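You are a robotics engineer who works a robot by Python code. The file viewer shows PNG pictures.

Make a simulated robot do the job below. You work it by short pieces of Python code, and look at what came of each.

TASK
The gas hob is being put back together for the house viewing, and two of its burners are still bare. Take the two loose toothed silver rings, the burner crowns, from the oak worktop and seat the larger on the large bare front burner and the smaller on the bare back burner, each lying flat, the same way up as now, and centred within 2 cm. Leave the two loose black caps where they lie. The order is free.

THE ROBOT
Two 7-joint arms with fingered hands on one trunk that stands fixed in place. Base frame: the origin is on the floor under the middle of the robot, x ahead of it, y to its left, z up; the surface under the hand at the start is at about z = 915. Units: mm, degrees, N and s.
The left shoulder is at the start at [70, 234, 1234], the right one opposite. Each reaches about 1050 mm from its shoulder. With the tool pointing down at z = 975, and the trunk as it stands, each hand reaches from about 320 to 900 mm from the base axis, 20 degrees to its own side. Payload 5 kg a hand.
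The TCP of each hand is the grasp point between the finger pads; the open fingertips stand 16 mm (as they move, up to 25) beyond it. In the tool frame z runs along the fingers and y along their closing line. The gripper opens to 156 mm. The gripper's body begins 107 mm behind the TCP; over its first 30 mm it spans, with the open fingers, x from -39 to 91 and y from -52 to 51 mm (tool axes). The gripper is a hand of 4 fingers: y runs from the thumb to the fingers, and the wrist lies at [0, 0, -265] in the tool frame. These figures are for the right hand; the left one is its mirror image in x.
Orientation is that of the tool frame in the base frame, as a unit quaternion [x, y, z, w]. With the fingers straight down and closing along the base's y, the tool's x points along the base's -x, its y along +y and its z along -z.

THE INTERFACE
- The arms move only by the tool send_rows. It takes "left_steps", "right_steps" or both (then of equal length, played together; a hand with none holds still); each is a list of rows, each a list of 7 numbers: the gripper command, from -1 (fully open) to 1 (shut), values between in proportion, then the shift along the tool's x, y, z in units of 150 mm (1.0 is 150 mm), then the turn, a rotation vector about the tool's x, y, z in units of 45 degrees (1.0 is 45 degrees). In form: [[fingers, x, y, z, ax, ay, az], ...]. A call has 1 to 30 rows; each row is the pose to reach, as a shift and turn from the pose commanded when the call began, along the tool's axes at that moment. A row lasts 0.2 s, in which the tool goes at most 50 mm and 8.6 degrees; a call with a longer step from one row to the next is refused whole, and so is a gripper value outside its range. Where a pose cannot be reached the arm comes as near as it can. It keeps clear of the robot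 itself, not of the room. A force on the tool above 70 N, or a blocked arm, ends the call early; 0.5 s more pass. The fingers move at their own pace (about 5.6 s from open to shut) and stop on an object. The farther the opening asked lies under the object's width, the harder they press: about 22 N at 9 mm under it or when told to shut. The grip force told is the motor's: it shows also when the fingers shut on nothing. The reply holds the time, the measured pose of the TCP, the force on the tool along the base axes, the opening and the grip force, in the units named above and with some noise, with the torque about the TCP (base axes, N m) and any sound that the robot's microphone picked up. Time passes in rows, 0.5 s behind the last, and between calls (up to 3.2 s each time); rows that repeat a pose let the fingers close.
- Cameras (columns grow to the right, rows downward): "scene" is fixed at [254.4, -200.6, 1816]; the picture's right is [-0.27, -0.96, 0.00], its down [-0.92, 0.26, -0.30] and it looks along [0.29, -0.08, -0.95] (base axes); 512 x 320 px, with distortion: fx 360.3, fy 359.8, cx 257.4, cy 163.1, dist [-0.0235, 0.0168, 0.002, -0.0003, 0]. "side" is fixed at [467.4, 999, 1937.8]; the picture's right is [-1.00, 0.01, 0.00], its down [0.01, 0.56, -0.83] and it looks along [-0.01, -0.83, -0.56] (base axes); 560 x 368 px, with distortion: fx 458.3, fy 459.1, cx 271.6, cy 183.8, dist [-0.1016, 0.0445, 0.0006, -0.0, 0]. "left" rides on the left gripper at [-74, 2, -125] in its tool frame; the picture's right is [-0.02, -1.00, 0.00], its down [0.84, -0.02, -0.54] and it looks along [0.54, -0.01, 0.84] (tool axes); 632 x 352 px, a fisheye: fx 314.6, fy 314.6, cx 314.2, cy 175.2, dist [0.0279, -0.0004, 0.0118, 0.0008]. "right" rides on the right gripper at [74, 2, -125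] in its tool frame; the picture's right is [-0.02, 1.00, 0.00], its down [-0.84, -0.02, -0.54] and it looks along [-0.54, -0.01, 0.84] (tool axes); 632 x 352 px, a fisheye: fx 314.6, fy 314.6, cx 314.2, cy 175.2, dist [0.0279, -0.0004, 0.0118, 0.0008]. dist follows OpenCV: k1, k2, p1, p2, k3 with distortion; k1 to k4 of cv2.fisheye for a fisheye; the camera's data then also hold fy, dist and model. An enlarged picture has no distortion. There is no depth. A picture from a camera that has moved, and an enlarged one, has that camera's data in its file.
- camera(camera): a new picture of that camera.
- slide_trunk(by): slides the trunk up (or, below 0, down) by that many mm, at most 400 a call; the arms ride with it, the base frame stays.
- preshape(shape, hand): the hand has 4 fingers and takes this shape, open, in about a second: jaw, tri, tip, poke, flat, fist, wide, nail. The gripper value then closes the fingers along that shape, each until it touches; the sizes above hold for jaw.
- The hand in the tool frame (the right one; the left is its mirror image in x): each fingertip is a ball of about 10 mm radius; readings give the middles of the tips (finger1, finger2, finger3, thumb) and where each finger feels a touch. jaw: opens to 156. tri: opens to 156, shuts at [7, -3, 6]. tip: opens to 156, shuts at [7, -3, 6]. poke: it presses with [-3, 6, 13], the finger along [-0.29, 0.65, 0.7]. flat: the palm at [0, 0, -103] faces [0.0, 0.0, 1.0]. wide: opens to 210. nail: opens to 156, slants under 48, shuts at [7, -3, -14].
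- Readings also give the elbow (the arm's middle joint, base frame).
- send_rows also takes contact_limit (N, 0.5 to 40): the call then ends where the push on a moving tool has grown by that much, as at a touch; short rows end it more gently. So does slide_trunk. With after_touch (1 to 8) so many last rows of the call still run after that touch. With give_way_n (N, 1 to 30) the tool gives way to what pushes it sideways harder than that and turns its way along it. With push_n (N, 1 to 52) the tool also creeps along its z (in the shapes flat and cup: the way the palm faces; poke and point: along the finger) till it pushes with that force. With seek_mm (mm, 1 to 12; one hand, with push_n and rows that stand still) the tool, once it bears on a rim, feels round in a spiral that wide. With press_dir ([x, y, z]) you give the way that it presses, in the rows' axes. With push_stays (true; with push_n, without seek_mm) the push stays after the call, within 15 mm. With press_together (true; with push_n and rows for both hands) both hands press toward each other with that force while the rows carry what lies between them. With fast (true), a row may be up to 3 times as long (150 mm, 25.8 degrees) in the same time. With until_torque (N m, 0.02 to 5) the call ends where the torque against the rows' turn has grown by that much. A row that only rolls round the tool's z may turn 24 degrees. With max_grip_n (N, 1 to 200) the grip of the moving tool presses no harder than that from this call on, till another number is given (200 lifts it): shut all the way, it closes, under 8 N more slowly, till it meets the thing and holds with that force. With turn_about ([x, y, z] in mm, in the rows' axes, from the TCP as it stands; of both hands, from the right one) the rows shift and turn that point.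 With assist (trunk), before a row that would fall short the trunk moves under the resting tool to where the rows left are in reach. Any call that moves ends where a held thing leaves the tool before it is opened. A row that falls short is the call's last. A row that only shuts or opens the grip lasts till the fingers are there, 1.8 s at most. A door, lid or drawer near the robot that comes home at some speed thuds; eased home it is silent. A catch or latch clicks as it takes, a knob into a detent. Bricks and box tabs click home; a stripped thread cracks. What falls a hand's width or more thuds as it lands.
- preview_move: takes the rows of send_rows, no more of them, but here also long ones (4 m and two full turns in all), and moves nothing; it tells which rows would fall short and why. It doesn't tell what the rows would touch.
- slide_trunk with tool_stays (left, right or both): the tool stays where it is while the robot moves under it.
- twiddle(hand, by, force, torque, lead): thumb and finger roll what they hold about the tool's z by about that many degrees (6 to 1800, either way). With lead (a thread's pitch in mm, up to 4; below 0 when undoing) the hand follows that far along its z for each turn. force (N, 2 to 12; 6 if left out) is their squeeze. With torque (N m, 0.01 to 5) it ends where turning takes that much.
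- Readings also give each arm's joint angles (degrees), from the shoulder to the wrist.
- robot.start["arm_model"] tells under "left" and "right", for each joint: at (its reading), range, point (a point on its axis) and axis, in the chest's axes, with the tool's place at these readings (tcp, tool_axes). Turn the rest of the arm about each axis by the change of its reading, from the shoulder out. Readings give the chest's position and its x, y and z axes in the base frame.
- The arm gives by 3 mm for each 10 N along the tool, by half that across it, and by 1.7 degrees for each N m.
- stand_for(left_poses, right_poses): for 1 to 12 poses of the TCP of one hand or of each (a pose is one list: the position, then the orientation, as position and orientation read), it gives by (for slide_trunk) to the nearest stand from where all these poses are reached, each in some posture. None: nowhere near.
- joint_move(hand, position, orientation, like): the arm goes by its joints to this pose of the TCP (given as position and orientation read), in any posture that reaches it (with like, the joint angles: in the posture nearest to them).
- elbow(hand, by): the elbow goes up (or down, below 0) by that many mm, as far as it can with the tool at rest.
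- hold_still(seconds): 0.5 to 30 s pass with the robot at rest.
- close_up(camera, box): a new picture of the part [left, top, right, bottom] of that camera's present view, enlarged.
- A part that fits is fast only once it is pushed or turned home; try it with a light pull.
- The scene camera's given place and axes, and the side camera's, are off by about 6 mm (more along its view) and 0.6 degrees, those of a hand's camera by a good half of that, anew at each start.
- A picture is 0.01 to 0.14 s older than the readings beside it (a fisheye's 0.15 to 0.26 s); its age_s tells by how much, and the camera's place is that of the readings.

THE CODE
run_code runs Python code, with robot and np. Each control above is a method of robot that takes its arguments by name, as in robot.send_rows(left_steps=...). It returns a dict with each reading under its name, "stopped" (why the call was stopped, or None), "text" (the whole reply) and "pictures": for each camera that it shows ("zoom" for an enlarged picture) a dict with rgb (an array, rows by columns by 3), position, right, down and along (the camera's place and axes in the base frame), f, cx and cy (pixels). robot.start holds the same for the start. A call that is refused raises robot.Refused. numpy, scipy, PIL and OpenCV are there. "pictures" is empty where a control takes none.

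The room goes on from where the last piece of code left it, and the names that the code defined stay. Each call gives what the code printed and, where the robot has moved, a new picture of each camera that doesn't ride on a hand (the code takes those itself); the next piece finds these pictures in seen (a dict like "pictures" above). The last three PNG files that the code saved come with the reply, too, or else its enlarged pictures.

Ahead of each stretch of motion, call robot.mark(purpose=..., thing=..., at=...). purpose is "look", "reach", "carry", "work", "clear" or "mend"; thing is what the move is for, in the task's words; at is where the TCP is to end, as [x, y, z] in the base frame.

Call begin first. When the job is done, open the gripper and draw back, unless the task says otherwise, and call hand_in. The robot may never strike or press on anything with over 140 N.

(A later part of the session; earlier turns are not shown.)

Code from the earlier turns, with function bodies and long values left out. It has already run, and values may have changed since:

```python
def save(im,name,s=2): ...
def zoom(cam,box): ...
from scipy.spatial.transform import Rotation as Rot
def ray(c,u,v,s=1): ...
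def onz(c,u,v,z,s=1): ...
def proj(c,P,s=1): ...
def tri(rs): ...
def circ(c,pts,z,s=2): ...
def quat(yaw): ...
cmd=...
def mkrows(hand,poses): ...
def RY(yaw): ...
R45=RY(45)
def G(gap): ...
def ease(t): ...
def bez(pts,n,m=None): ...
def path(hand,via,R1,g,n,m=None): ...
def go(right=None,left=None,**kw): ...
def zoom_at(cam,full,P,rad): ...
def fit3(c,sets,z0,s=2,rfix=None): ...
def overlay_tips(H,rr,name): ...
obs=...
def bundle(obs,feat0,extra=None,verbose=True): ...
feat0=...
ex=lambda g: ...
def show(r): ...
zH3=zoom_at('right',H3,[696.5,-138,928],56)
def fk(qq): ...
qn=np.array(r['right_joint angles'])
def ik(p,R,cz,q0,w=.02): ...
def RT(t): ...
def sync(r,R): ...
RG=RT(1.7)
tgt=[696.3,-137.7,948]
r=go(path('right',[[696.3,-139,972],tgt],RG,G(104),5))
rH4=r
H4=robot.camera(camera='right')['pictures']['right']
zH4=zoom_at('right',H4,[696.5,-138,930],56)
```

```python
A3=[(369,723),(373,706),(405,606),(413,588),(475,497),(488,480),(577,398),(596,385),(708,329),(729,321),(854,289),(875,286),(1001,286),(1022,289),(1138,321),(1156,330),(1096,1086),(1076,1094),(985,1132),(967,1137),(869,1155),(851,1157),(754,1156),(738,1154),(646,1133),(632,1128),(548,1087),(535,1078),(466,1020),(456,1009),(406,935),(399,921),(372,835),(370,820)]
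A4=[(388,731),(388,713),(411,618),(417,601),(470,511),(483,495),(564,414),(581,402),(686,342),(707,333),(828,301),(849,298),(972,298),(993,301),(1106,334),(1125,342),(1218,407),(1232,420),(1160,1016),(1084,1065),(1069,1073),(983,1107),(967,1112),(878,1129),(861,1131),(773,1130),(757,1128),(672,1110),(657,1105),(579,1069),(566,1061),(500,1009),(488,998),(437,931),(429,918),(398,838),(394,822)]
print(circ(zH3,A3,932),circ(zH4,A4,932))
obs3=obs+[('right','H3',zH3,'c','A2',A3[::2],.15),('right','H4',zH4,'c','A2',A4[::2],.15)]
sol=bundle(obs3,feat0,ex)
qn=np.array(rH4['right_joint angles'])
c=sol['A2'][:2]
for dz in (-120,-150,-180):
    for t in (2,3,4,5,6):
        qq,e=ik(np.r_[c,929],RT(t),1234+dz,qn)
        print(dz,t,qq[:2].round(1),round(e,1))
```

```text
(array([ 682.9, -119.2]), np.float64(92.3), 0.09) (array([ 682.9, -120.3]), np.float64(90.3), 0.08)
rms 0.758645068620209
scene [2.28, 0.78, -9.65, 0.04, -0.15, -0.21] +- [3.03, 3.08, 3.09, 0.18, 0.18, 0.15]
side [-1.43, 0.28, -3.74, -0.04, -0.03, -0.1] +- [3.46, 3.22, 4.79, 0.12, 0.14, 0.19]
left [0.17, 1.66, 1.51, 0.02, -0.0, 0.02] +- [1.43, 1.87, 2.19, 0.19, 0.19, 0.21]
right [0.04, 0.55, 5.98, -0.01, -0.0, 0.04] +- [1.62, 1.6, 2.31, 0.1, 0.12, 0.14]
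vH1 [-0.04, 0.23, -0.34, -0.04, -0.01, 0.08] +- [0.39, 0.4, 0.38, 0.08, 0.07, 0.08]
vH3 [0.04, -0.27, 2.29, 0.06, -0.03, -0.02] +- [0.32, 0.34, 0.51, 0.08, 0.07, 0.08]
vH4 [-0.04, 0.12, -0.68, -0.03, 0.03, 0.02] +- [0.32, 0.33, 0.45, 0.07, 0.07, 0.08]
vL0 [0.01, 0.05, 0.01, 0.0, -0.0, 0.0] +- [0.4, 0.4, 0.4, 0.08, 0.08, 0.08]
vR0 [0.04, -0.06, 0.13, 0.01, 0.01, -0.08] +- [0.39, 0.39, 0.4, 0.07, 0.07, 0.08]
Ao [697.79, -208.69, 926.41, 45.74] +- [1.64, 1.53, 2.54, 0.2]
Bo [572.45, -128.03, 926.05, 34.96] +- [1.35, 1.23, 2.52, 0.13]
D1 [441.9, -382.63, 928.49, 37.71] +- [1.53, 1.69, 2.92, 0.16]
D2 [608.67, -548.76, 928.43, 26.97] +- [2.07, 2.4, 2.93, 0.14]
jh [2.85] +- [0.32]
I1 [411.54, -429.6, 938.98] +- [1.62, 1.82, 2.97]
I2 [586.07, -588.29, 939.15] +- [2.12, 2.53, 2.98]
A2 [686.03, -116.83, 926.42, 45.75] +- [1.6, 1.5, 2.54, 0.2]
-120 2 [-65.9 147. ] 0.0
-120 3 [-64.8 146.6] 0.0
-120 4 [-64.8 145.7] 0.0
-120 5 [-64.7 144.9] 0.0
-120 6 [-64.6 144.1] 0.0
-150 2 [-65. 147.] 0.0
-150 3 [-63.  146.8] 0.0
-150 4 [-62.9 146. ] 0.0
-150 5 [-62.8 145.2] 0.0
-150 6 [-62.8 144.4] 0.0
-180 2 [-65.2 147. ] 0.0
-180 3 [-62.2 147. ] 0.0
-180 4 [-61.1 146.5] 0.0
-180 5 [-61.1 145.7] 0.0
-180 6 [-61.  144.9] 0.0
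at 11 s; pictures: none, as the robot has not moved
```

```python
RG=RT(2.5)
c=np.array([685.5,-117.3])
ps=[(G(104),[693.5,-132.5,950.5],RT(1.95)),(G(104),[688.3,-122.6,951],RT(2.3)),(G(104),[685.7,-117.7,948],RG),(G(104),[*c,942.5],RG),(G(104),[*c,939],RG)]
pv=robot.preview_move(right_steps=mkrows('right',ps+[(G(104),[*c,926],RG)]))['text']; print(pv)
if pv.startswith('every row'):
    robot.mark(purpose='reach',thing='the larger burner crown',at=[*c,932])
    r=go(ps); show(r)
    if 'right_touch' not in r and r['stopped'] is None:
        r=go([(G(96),[*c,z],RG) for z in np.arange(937.5,925.9,-1.25)],contact_limit=3); show(r)
    rT=r
    H5=robot.camera(camera='right')['pictures']['right']; overlay_tips(H5,r,'a.png')
    zq2=zoom('side',[160,200,250,270]); save(zq2['rgb'],'c.png')
```

```text
every row is in reach
right fingertips at the last pose, as now bent (base frame): [[627.0, -90.0, 919.0], [657.0, -58.0, 921.0], [744.0, -145.0, 921.0], [713.0, -176.0, 919.0]]
stopped None
time: 11.8
right_position: [687.3, -117.8, 937.9]
right_orientation: [-0.383, 0.924, 0.011, 0.023]
right_contact_force: [0.4, 0.5, 0.0]
right_moment: [0.03, 0.0, 0.0]
right_finger_gap: 102.1
right_grip_force: 0.1
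right_shape: jaw
right_fingertips: [[21.8, 60.7, 5.5], [-22.4, 62.0, 5.5], [-22.3, -61.1, 6.0], [22.2, -61.2, 6.4]]
right_joint angles: [-64.7, 146.5, 63.0, 75.2, -66.0, 81.3, 80.3]
right_elbow: [356.6, -403.8, 1231.7]
right joints allow a turn about the tool's z of: [90.0, -250.0]
stopped stopped in row 10 (right hand): the force on the tool changed by as much as was asked; the commanded pose now lies on the row's line, as far along as the tool got
time: 14.5
right_position: [686.9, -118.6, 928.2]
right_orientation: [-0.383, 0.924, 0.011, 0.022]
right_contact_force: [0.5, -0.5, 1.6]
right_moment: [0.0, 0.06, 0.03]
right_finger_gap: 94.8
right_grip_force: 0.1
right_shape: jaw
right_fingertips: [[22.0, 56.8, 6.1], [-22.3, 57.7, 6.0], [-21.0, -56.6, 6.1], [21.9, -57.3, 5.5]]
right_touch: [[27.7, 60.3, 17.4], -, -, -]
right_joint angles: [-65.2, 146.5, 62.3, 75.4, -66.0, 80.4, 80.3]
right_elbow: [355.5, -403.4, 1231.4]
right joints allow a turn about the tool's z of: [90.0, -250.0]
stopped in row 10 (right hand): the force on the tool changed by as much as was asked; the commanded pose now lies on the row's line, as far along as the tool got
at 15 s; pictures: scene, side, a.png, c.png
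```

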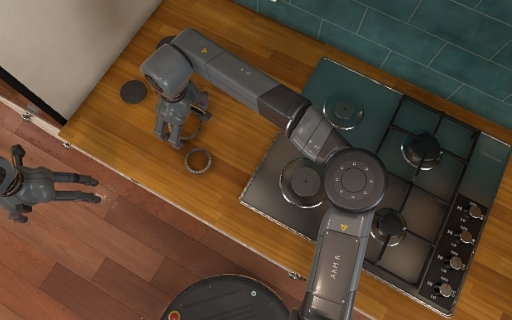

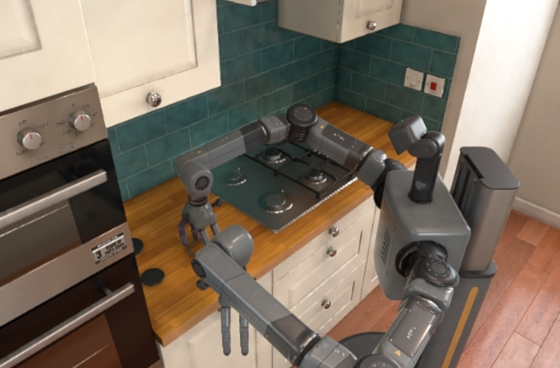

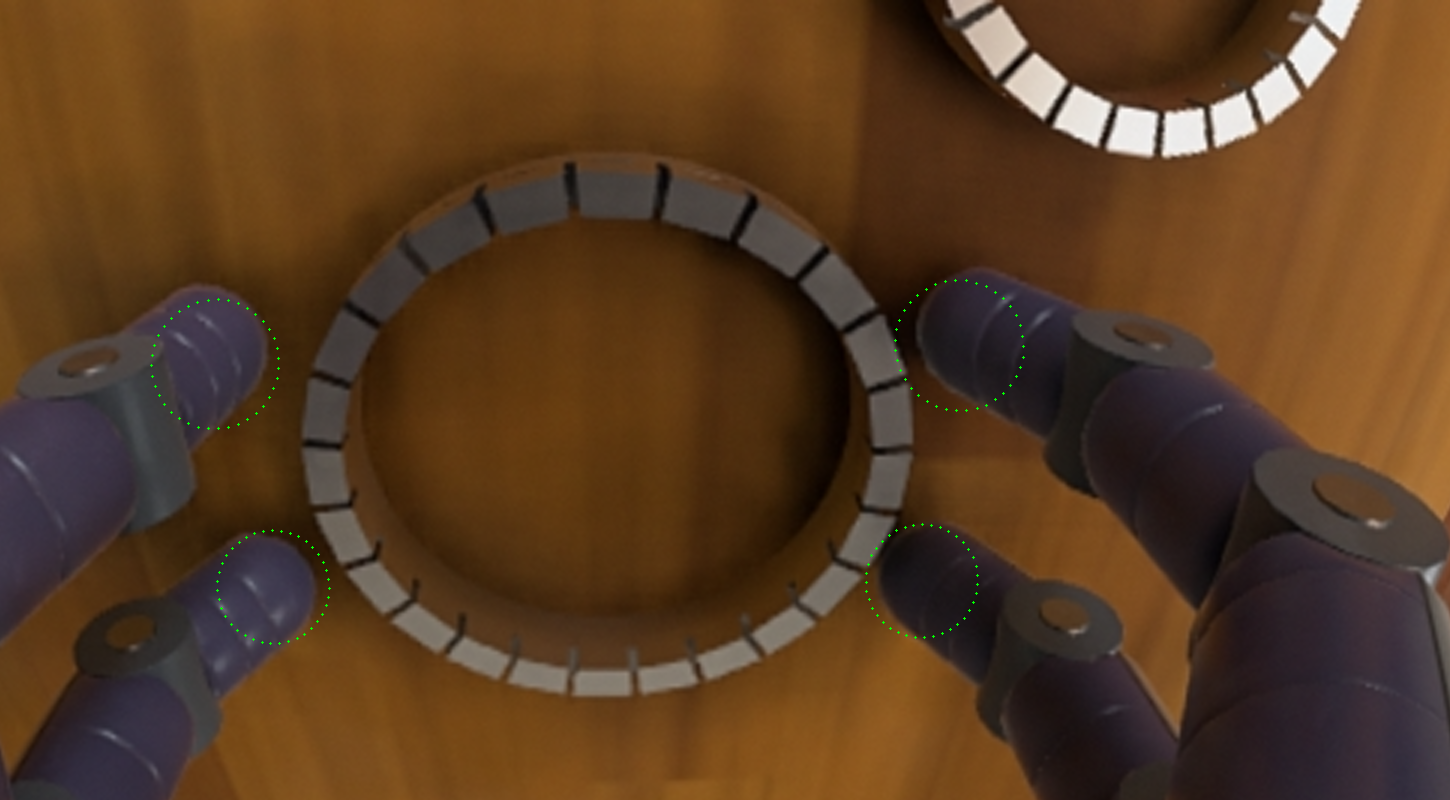

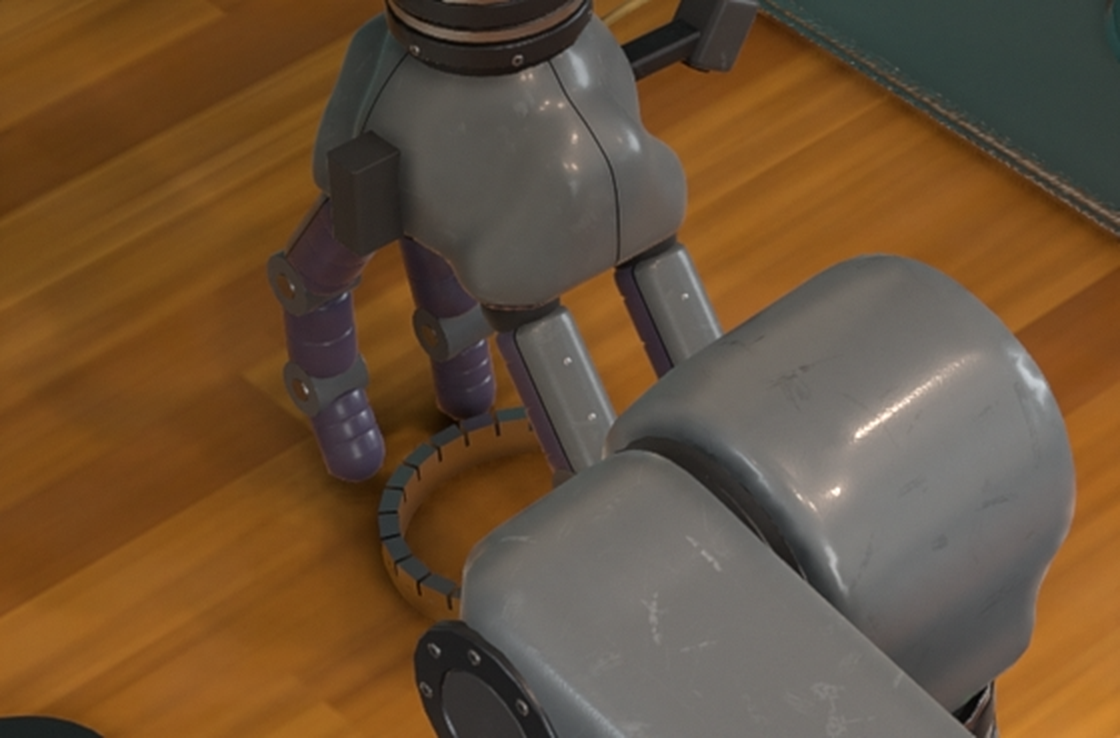

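```python
cmd['right']=[np.array([686.9,-118.5,928.0]),RG]
robot.mark(purpose='reach',thing='the larger burner crown',at=[686,-117.6,928.3])
r=go([(1,[686,-117.6,928.3],RG)]*3,max_grip_n=12); show(r); rG=r
H6=robot.camera(camera='right')['pictures']['right']; overlay_tips(H6,r,'a.png')
zH6=zoom('right',[195,40,440,245]); save(zH6['rgb'],'b.png')
```

```text
stopped None
time: 15.6
right_position: [685.7, -117.9, 928.8]
right_orientation: [-0.383, 0.924, 0.011, 0.023]
right_contact_force: [-0.5, 0.0, 0.9]
right_mean force: [-0.33, 0.15, 0.71]
right_moment: [0.02, 0.05, -0.04]
right_finger_gap: 79.2
right_grip_force: 6.3
right_shape: jaw
right_fingertips: [[21.3, 48.6, 6.0], [-22.1, 50.1, 6.4], [-22.0, -48.1, 6.1], [22.0, -48.8, 7.3]]
right_touch: [[20.7, 45.2, 10.1], [-17.4, 42.4, 6.0], [-18.0, -40.0, 5.5], [17.4, -41.4, 7.0]]
right_joint angles: [-65.1, 146.5, 62.3, 75.7, -66.0, 80.3, 80.5]
right_elbow: [359.4, -401.6, 1229.9]
right joints allow a turn about the tool's z of: [90.0, -250.0]
at 16 s; pictures: scene, side, a.png, b.png
```

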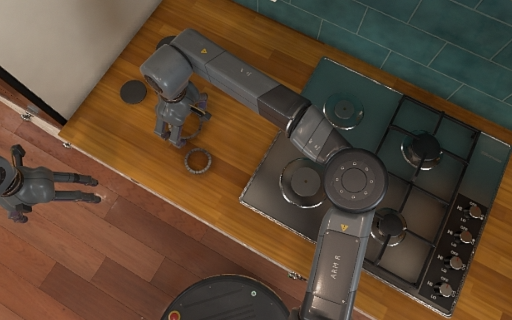

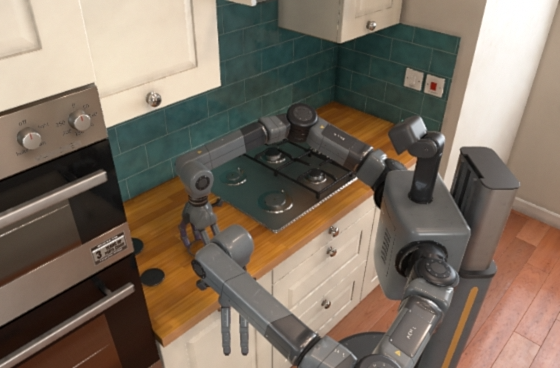

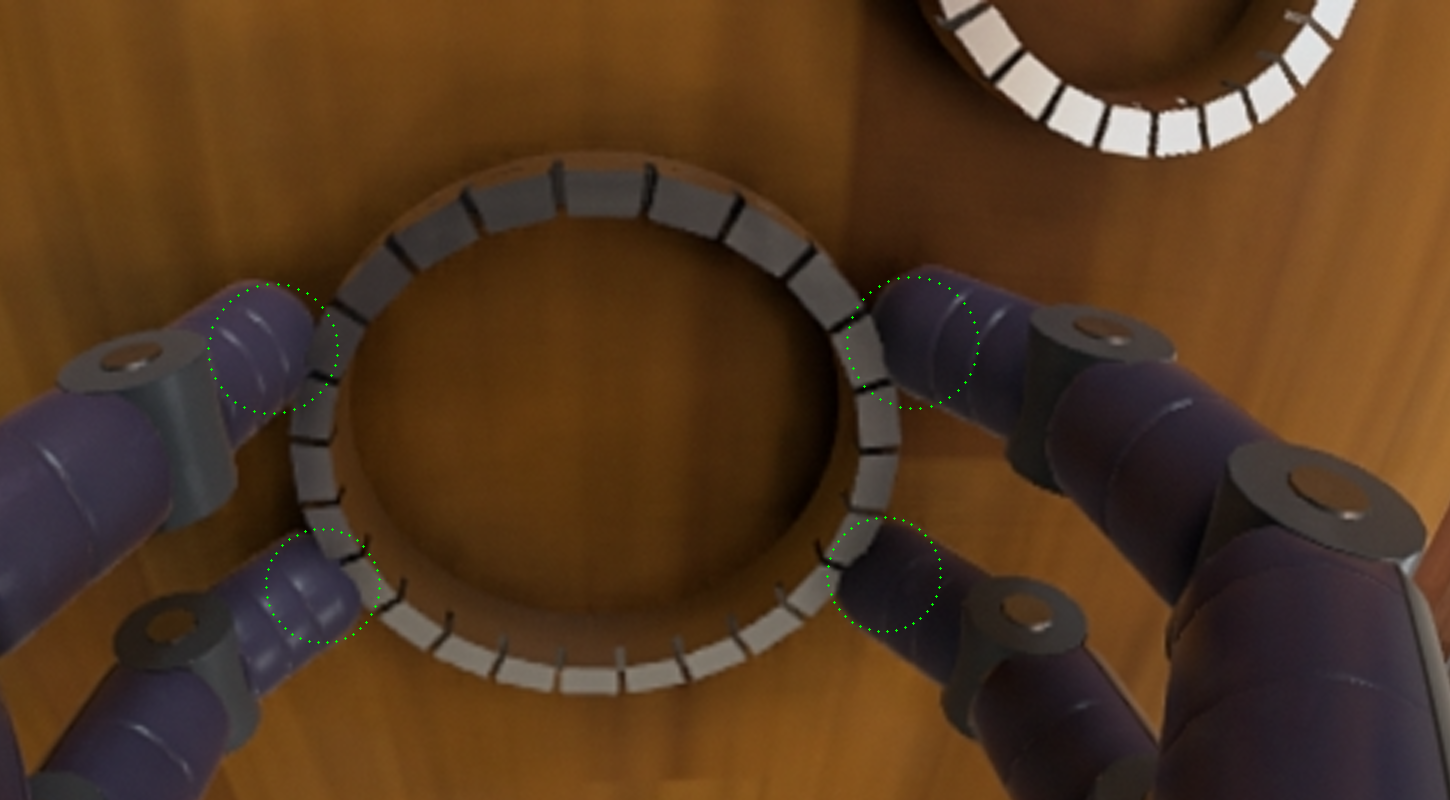

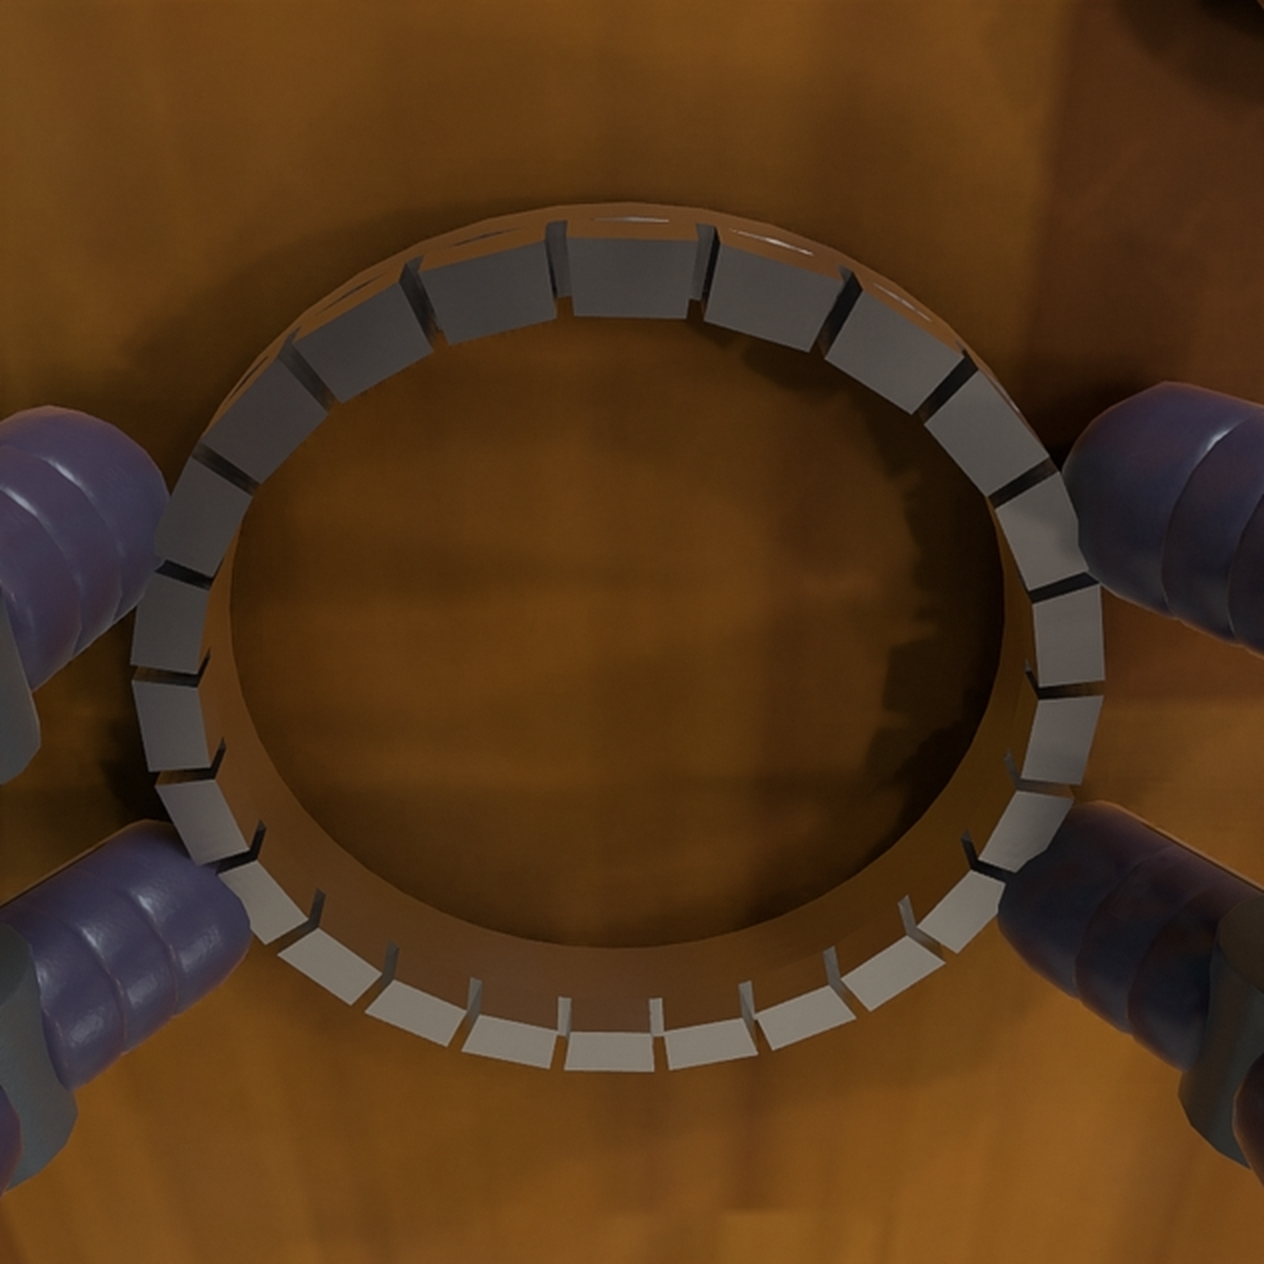

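```python
tgt=[442,-382.5,958]
robot.mark(purpose='carry',thing='the larger burner crown',at=[442,-382.5,939])
r=go([(1,[686,-117.6,z],RG) for z in (929,932,938,946,953)]); show(r)
if r['stopped'] is None and r['right_finger_gap']>74:
    ps=path('right',[[660,-145,990],[460,-365,990],tgt],RG,1,14)
    pv=robot.preview_move(right_steps=mkrows('right',ps))['text']; print(pv)
    if pv.startswith('every row'):
        r=go(ps); show(r)
rH7=r
H7=robot.camera(camera='right')['pictures']['right']; save(H7['rgb'],'a.png')
zH7=zoom('right',[195,40,440,245]); save(zH7['rgb'],'b.png')
zs7=zoom('side',[230,165,325,228]); save(zs7['rgb'],'c.png')
```

```text
stopped None
time: 17.1
right_position: [684.7, -116.1, 952.6]
right_orientation: [-0.383, 0.924, 0.011, 0.023]
right_contact_force: [-0.4, 0.0, -0.7]
right_moment: [0.03, 0.02, 0.04]
right_finger_gap: 74.9
right_grip_force: 12.1
right_shape: jaw
right_fingertips: [[22.8, 46.7, 6.2], [-20.7, 46.9, 5.5], [-22.2, -45.5, 5.6], [22.3, -47.3, 5.4]]
right_touch: [[19.0, 41.2, 5.2], [-18.8, 41.3, 5.9], [-18.8, -40.0, 6.3], [19.2, -41.5, 5.7]]
right_joint angles: [-64.0, 146.4, 63.9, 75.2, -65.9, 82.7, 80.6]
right_elbow: [353.8, -403.0, 1238.6]
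right joints allow a turn about the tool's z of: [90.0, -250.0]
every row is in reach
right fingertips at the last pose, as now bent (base frame): [[392.0, -364.0, 950.0], [423.0, -333.0, 952.0], [489.0, -399.0, 952.0], [459.0, -431.0, 950.0]]
stopped None
time: 20.2
right_position: [441.8, -381.4, 956.2]
right_orientation: [-0.383, 0.923, 0.01, 0.023]
right_contact_force: [-0.4, 0.0, -0.5]
right_moment: [-0.02, -0.01, 0.01]
right_finger_gap: 74.8
right_grip_force: 11.9
right_shape: jaw
right_fingertips: [[22.8, 46.7, 6.2], [-20.7, 46.9, 5.5], [-22.2, -45.5, 5.6], [22.3, -47.3, 5.4]]
right_touch: [[18.1, 40.7, 5.8], [-18.7, 41.0, 5.8], [-19.2, -39.8, 6.0], [19.8, -41.0, 6.5]]
right_joint angles: [-32.0, 83.2, 49.3, 117.9, -86.0, 105.2, 69.1]
right_elbow: [78.2, -584.0, 1087.0]
right joints allow a turn about the tool's z of: [100.0, -240.0]
at 20 s; pictures: scene, side, a.png, b.png, c.png
```

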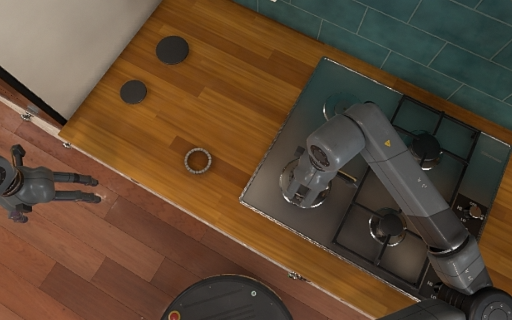

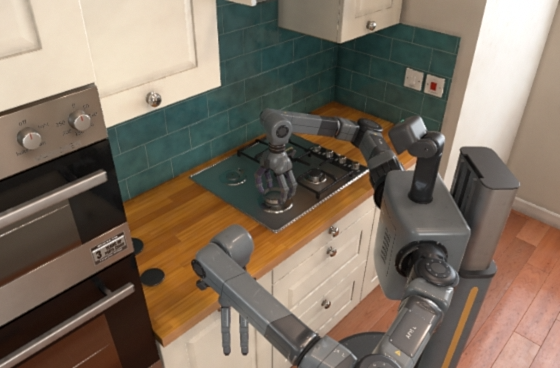

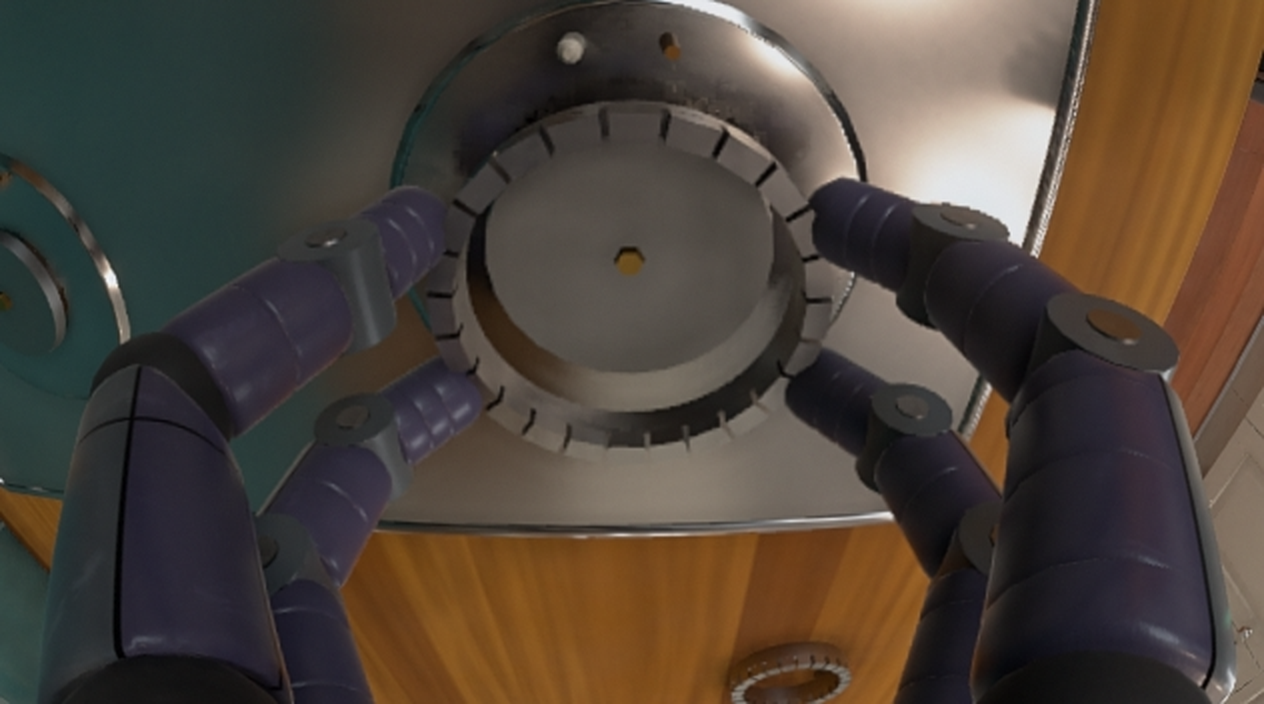

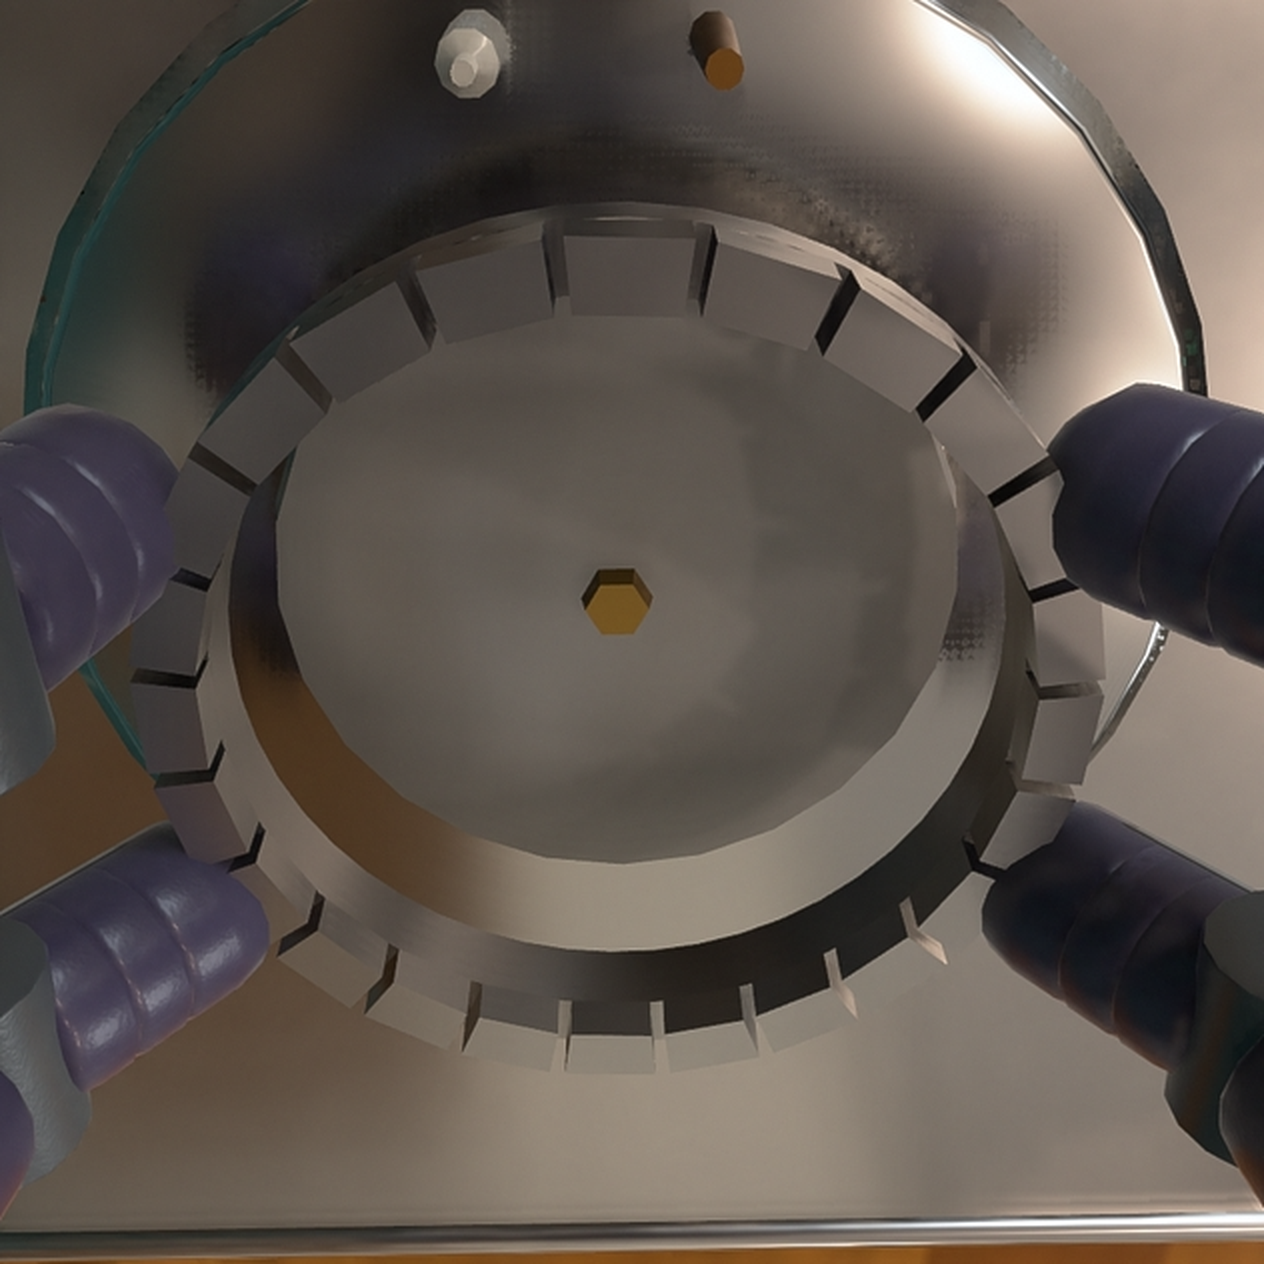

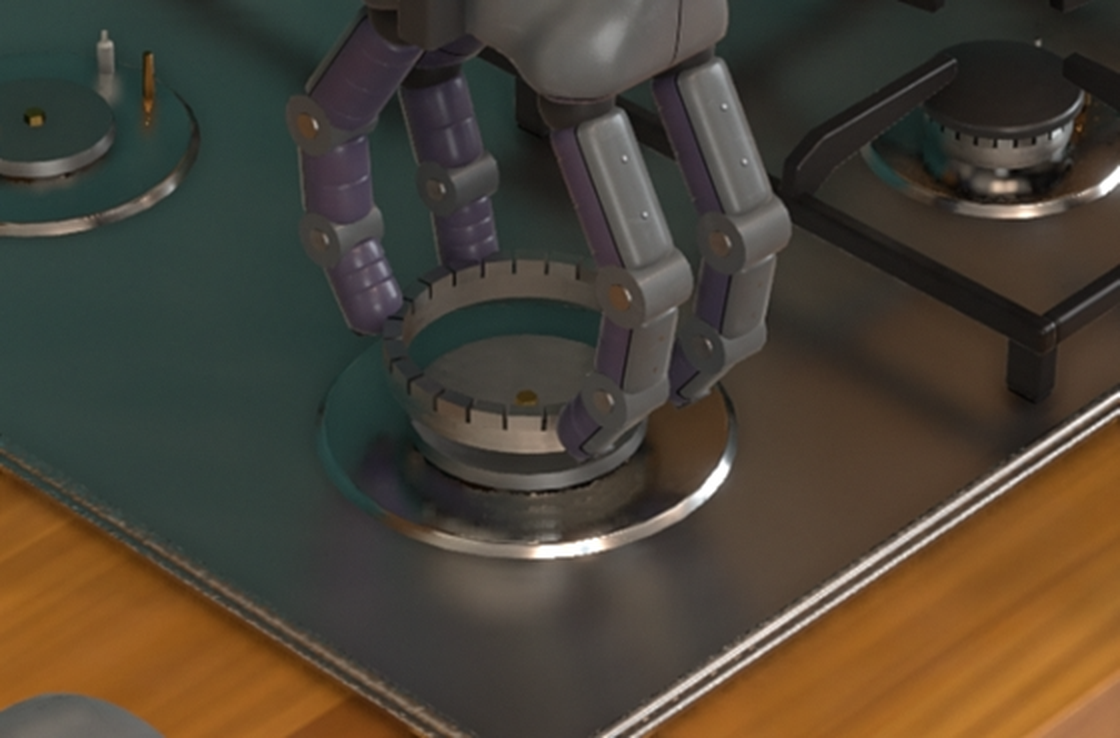

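```python
A6=[(567,237),(695,241),(718,243),(839,277),(860,286),(963,357),(979,371),(1051,458),(1104,678),(1103,696),(1081,784),(1072,799),(958,953),(945,962),(870,1010),(855,1016),(774,1049),(757,1055),(670,1069),(654,1071),(565,1069),(550,1067),(462,1050),(447,1046),(366,1011),(352,1004),(278,953),(157,787),(150,771),(132,682),(132,664),(188,461),(199,442),(276,357),(292,345),(399,281),(419,272),(543,239)]
A7=[(564,235),(694,238),(717,241),(839,278),(859,286),(962,358),(978,371),(1051,458),(1104,679),(1103,697),(1081,785),(1072,800),(946,964),(856,1018),(758,1057),(655,1073),(566,1072),(462,1053),(366,1013),(279,953),(156,787),(150,771),(132,682),(198,443),(275,357),(290,345),(396,279),(416,271),(541,238)]
D1h=[(277,508),(279,595),(300,674),(345,744),(405,800),(472,836),(546,857),(621,863),(699,855),(771,830),(838,791),(893,735),(935,664),(957,585),(958,500)]
obs4=obs3+[('right','H6',zH6,'c','A6',A6[::2],.15),('right','H7',zH7,'c','A7',A7,.2),('right','H7',zH7,'c','D1',D1h,.15),('right','H7',zH7,'p','J1',[(617,609)],.15),('right','H7',zH7,'p','I1',[(463,72)],.2)]
obs4=[o for o in obs4 if o[1]!='H3']
feat0['A6']=[685.7,-117.9,924,45.7];feat0['A7']=[442,-382,952,45.7]
def ex4(g):
    return ex(g)+[(g('A6')[2]-g('Ao')[2])/.1,(g('A6')[3]-g('Ao')[3])/.03,(g('A7')[3]-g('Ao')[3])/.03,(g('Ao')[2]-924.5)/1,(g('A6')[0]-685.6)/.7,(g('A6')[1]+117.5)/.7]
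sol=bundle(obs4,feat0,ex4)
print('disc - ring',sol['D1'][:3]-sol['A7'][:3])
```

```text
rms 0.6823495414500853
scene [2.41, 1.06, -7.86, 0.01, -0.16, -0.08] +- [2.84, 2.91, 2.01, 0.17, 0.17, 0.1]
side [-0.65, -0.43, -0.13, -0.14, -0.04, 0.08] +- [3.28, 3.05, 4.17, 0.11, 0.11, 0.15]
left [0.21, 1.01, 2.8, 0.05, -0.01, 0.01] +- [1.3, 1.36, 1.42, 0.18, 0.18, 0.21]
right [-0.16, -0.05, 7.2, 0.16, -0.0, 0.11] +- [0.7, 0.78, 1.0, 0.08, 0.1, 0.11]
vH1 [0.03, 0.13, -0.02, -0.06, -0.02, 0.1] +- [0.37, 0.37, 0.31, 0.08, 0.07, 0.08]
vH4 [0.0, 0.2, -0.3, -0.05, 0.02, 0.01] +- [0.4, 0.38, 0.35, 0.08, 0.08, 0.08]
vH6 [0.01, -0.25, 0.43, 0.03, -0.01, -0.01] +- [0.38, 0.38, 0.36, 0.07, 0.08, 0.08]
vH7 [-0.12, 0.11, -0.27, 0.07, -0.0, 0.0] +- [0.34, 0.36, 0.38, 0.08, 0.07, 0.08]
vL0 [0.01, 0.03, 0.03, 0.01, -0.0, 0.0] +- [0.4, 0.4, 0.4, 0.08, 0.08, 0.08]
vR0 [0.07, -0.19, 0.24, 0.04, 0.01, -0.1] +- [0.37, 0.38, 0.39, 0.07, 0.07, 0.08]
Ao [697.62, -208.98, 924.72, 45.67] +- [0.78, 0.77, 0.92, 0.15]
Bo [572.45, -128.06, 924.37, 34.97] +- [0.73, 0.71, 0.95, 0.09]
D1 [441.71, -382.64, 925.03, 37.79] +- [0.74, 0.73, 1.18, 0.11]
D2 [608.27, -549.3, 924.97, 26.98] +- [0.97, 1.07, 1.19, 0.11]
jh [3.09] +- [0.24]
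I1 [411.38, -429.5, 935.69] +- [0.79, 0.77, 1.37]
I2 [585.52, -588.83, 935.87] +- [1.09, 1.2, 1.35]
A2 [686.2, -116.95, 924.7, 45.67] +- [0.79, 0.79, 0.93, 0.16]
A6 [685.57, -117.58, 924.75, 45.68] +- [0.59, 0.6, 0.93, 0.16]
A7 [441.71, -382.59, 953.53, 45.67] +- [0.71, 0.72, 1.05, 0.16]
disc - ring [  0.   -0.  -28.5]
at 20 s; pictures: none, as the robot has not moved
```

```python
robot.mark(purpose='carry',thing='the larger burner crown',at=[442,-382.5,938])
zs=[956,952.5,949,946.5,944.5,943,941.5,940.3,939.1,938,937,936,935,934]
r=go([(1,[442,-382.5,z],RG) for z in zs],contact_limit=3); show(r); rH8=r
zH8=zoom('right',[195,40,440,245]); save(zH8['rgb'],'b.png')
zs8=zoom('side',[230,165,325,228]); save(zs8['rgb'],'c.png')
```

```text
stopped stopped in row 11 (right hand): the force on the tool changed by as much as was asked; the commanded pose now lies on the row's line, as far along as the tool got
time: 23.0
right_position: [439.6, -382.0, 937.2]
right_orientation: [-0.383, 0.923, 0.01, 0.021]
right_contact_force: [0.6, 0.4, 0.9]
right_moment: [-0.06, 0.05, -0.01]
right_finger_gap: 74.6
right_grip_force: 12.0
right_shape: jaw
right_fingertips: [[22.8, 46.7, 6.2], [-20.7, 46.9, 5.5], [-22.2, -45.5, 5.6], [22.3, -47.3, 5.4]]
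right_touch: [[19.0, 40.9, 5.8], [-17.8, 41.0, 6.0], [-19.3, -39.5, 5.1], [19.1, -41.3, 6.1]]
right_joint angles: [-36.2, 82.2, 51.1, 118.8, -87.4, 103.3, 68.8]
right_elbow: [70.6, -584.8, 1083.4]
right joints allow a turn about the tool's z of: [100.0, -240.0]
stopped in row 11 (right hand): the force on the tool changed by as much as was asked; the commanded pose now lies on the row's line, as far along as the tool got
at 23 s; pictures: scene, side, b.png, c.png
```

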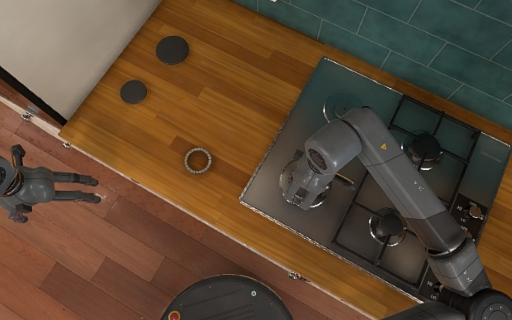

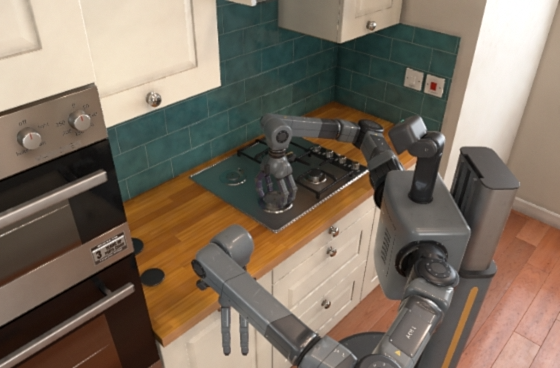

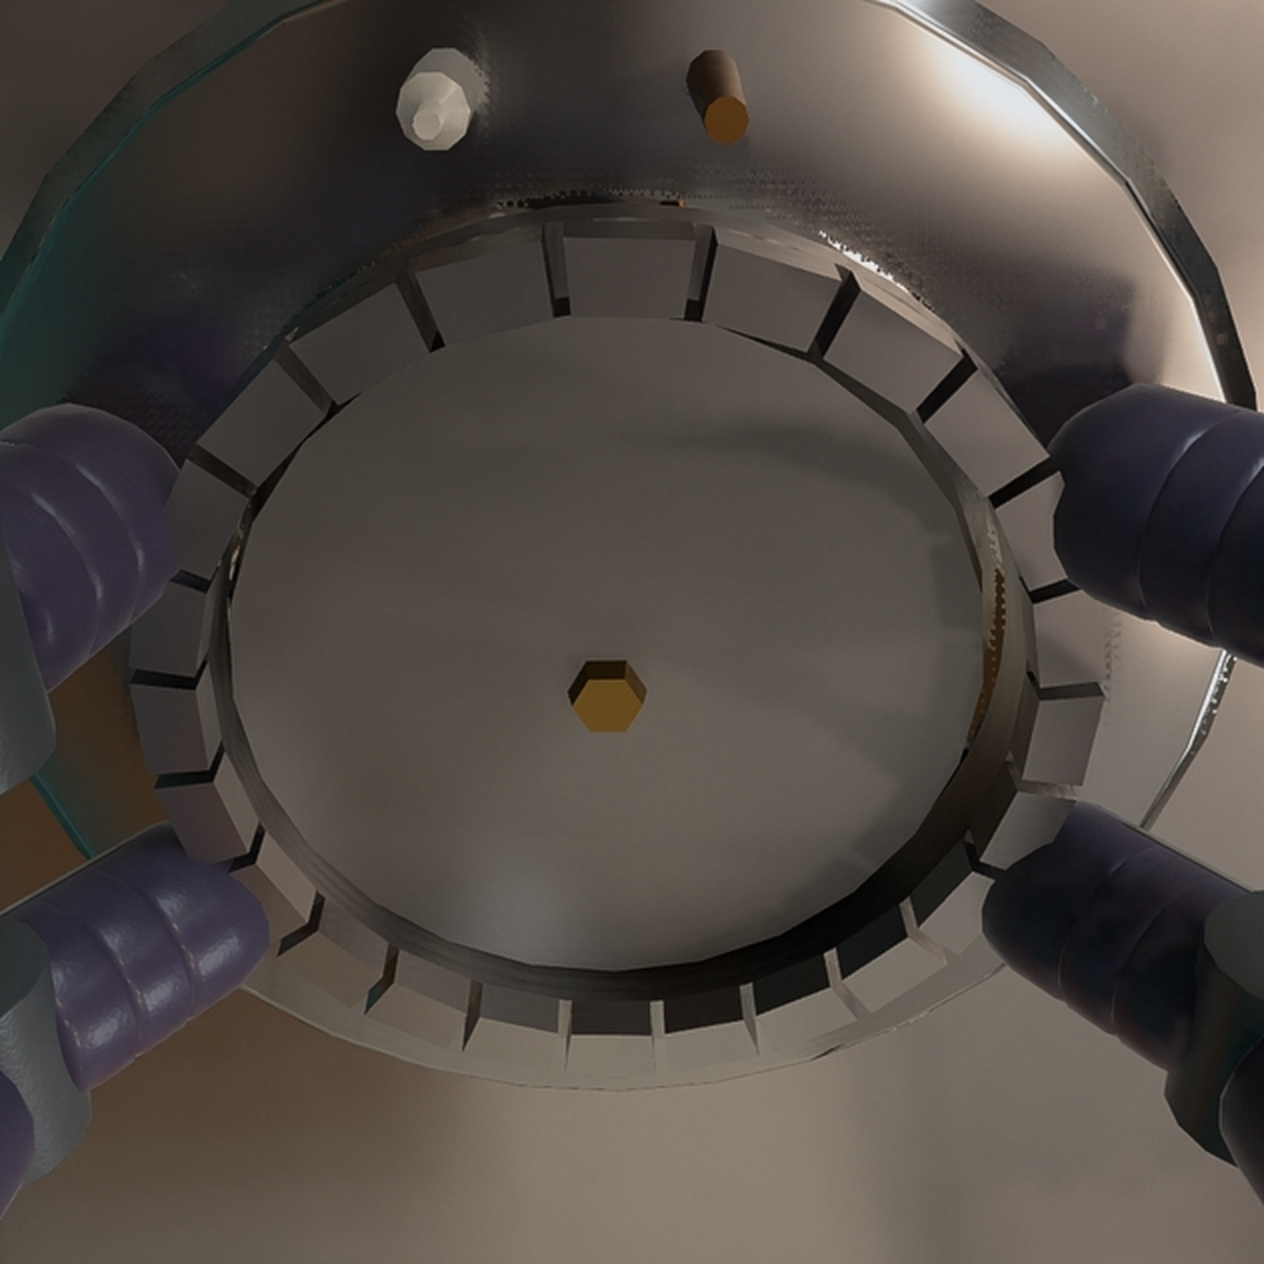

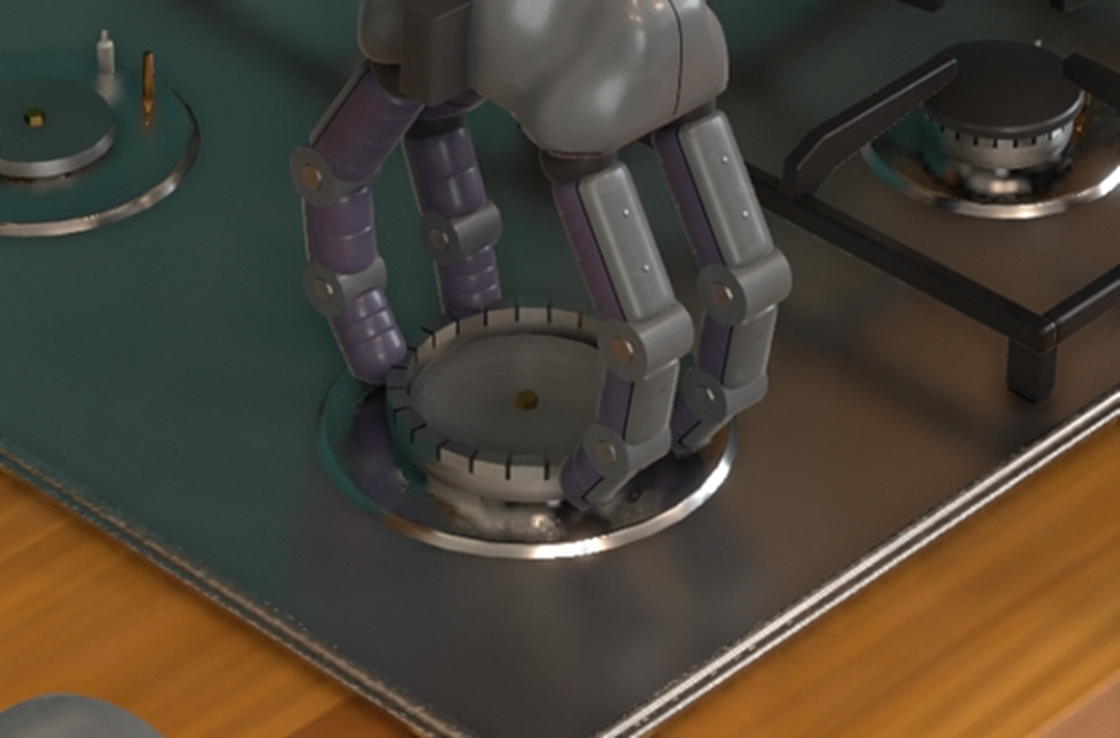

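```python
p0=np.array([441.3,-382.3,937.2]); cmd['right']=[p0,RG]
tgt=[572.5,-128.1,948]
pv=robot.preview_move(right_steps=mkrows('right',[(G(88),p0+[0,0,25],RG),(G(88),[480,-310,985],R45),(G(88),tgt,R45),(G(88),[572.5,-128.1,926],R45),(G(88),[572.5,-140,970],R45),(G(88),[590,-340,985],R45),(G(88),[608,-549,958],R45),(G(88),[608,-549,934],R45),(G(88),[590,-530,1050],R45)]))['text']; print(pv)
if pv.startswith('every row'):
    robot.mark(purpose='clear',thing='the larger burner crown',at=list(p0+[0,0,24]))
    r=go([(G(90),p0,RG)]+[(G(90),p0+[0,0,d],RG) for d in (3,12,24)]); show(r)
    zH9=zoom('right',[195,20,440,225]); save(zH9['rgb'],'c.png')
    if r['stopped'] is None and 'right_touch' not in r:
        robot.mark(purpose='reach',thing='the smaller burner crown',at=[572.5,-128.1,928.5])
        r=go(path('right',[[455,-355,995],[565,-142,995],tgt],R45,G(80),12)); show(r); rH10=r
        H10=robot.camera(camera='right')['pictures']['right']; save(H10['rgb'],'a.png')
        zH10=zoom('right',[220,45,415,215]); save(zH10['rgb'],'b.png')
```

```text
every row is in reach
right fingertips at the last pose, as now bent (base frame): [[540.0, -512.0, 1045.0], [572.0, -481.0, 1045.0], [637.0, -547.0, 1045.0], [607.0, -579.0, 1045.0]]
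stopped None
time: 25.0
right_position: [440.5, -384.6, 960.9]
right_orientation: [-0.384, 0.923, 0.011, 0.022]
right_contact_force: [-0.5, -0.2, -0.7]
right_moment: [0.03, -0.01, 0.0]
right_finger_gap: 88.6
right_grip_force: 0.1
right_shape: jaw
right_fingertips: [[22.1, 54.3, 5.9], [-21.8, 54.1, 6.3], [-22.9, -53.8, 6.0], [22.8, -53.6, 5.4]]
right_joint angles: [-34.4, 83.3, 52.2, 117.8, -85.5, 105.5, 68.9]
right_elbow: [76.5, -587.2, 1092.4]
right joints allow a turn about the tool's z of: [100.0, -240.0]
stopped None
time: 27.6
right_position: [571.8, -127.9, 949.3]
right_orientation: [-0.381, 0.925, -0.001, -0.001]
right_contact_force: [-0.1, 0.3, 0.2]
right_moment: [0.0, 0.05, -0.02]
right_finger_gap: 79.4
right_grip_force: 0.0
right_shape: jaw
right_fingertips: [[22.9, 49.1, 5.5], [-21.7, 49.7, 6.7], [-21.9, -48.5, 5.9], [22.0, -49.0, 6.2]]
right_joint angles: [-51.7, 138.1, 55.0, 97.6, -63.4, 80.2, 89.8]
right_elbow: [298.5, -446.9, 1270.2]
right joints allow a turn about the tool's z of: [90.0, -260.0]
at 28 s; pictures: scene, side, c.png, a.png, b.png
```

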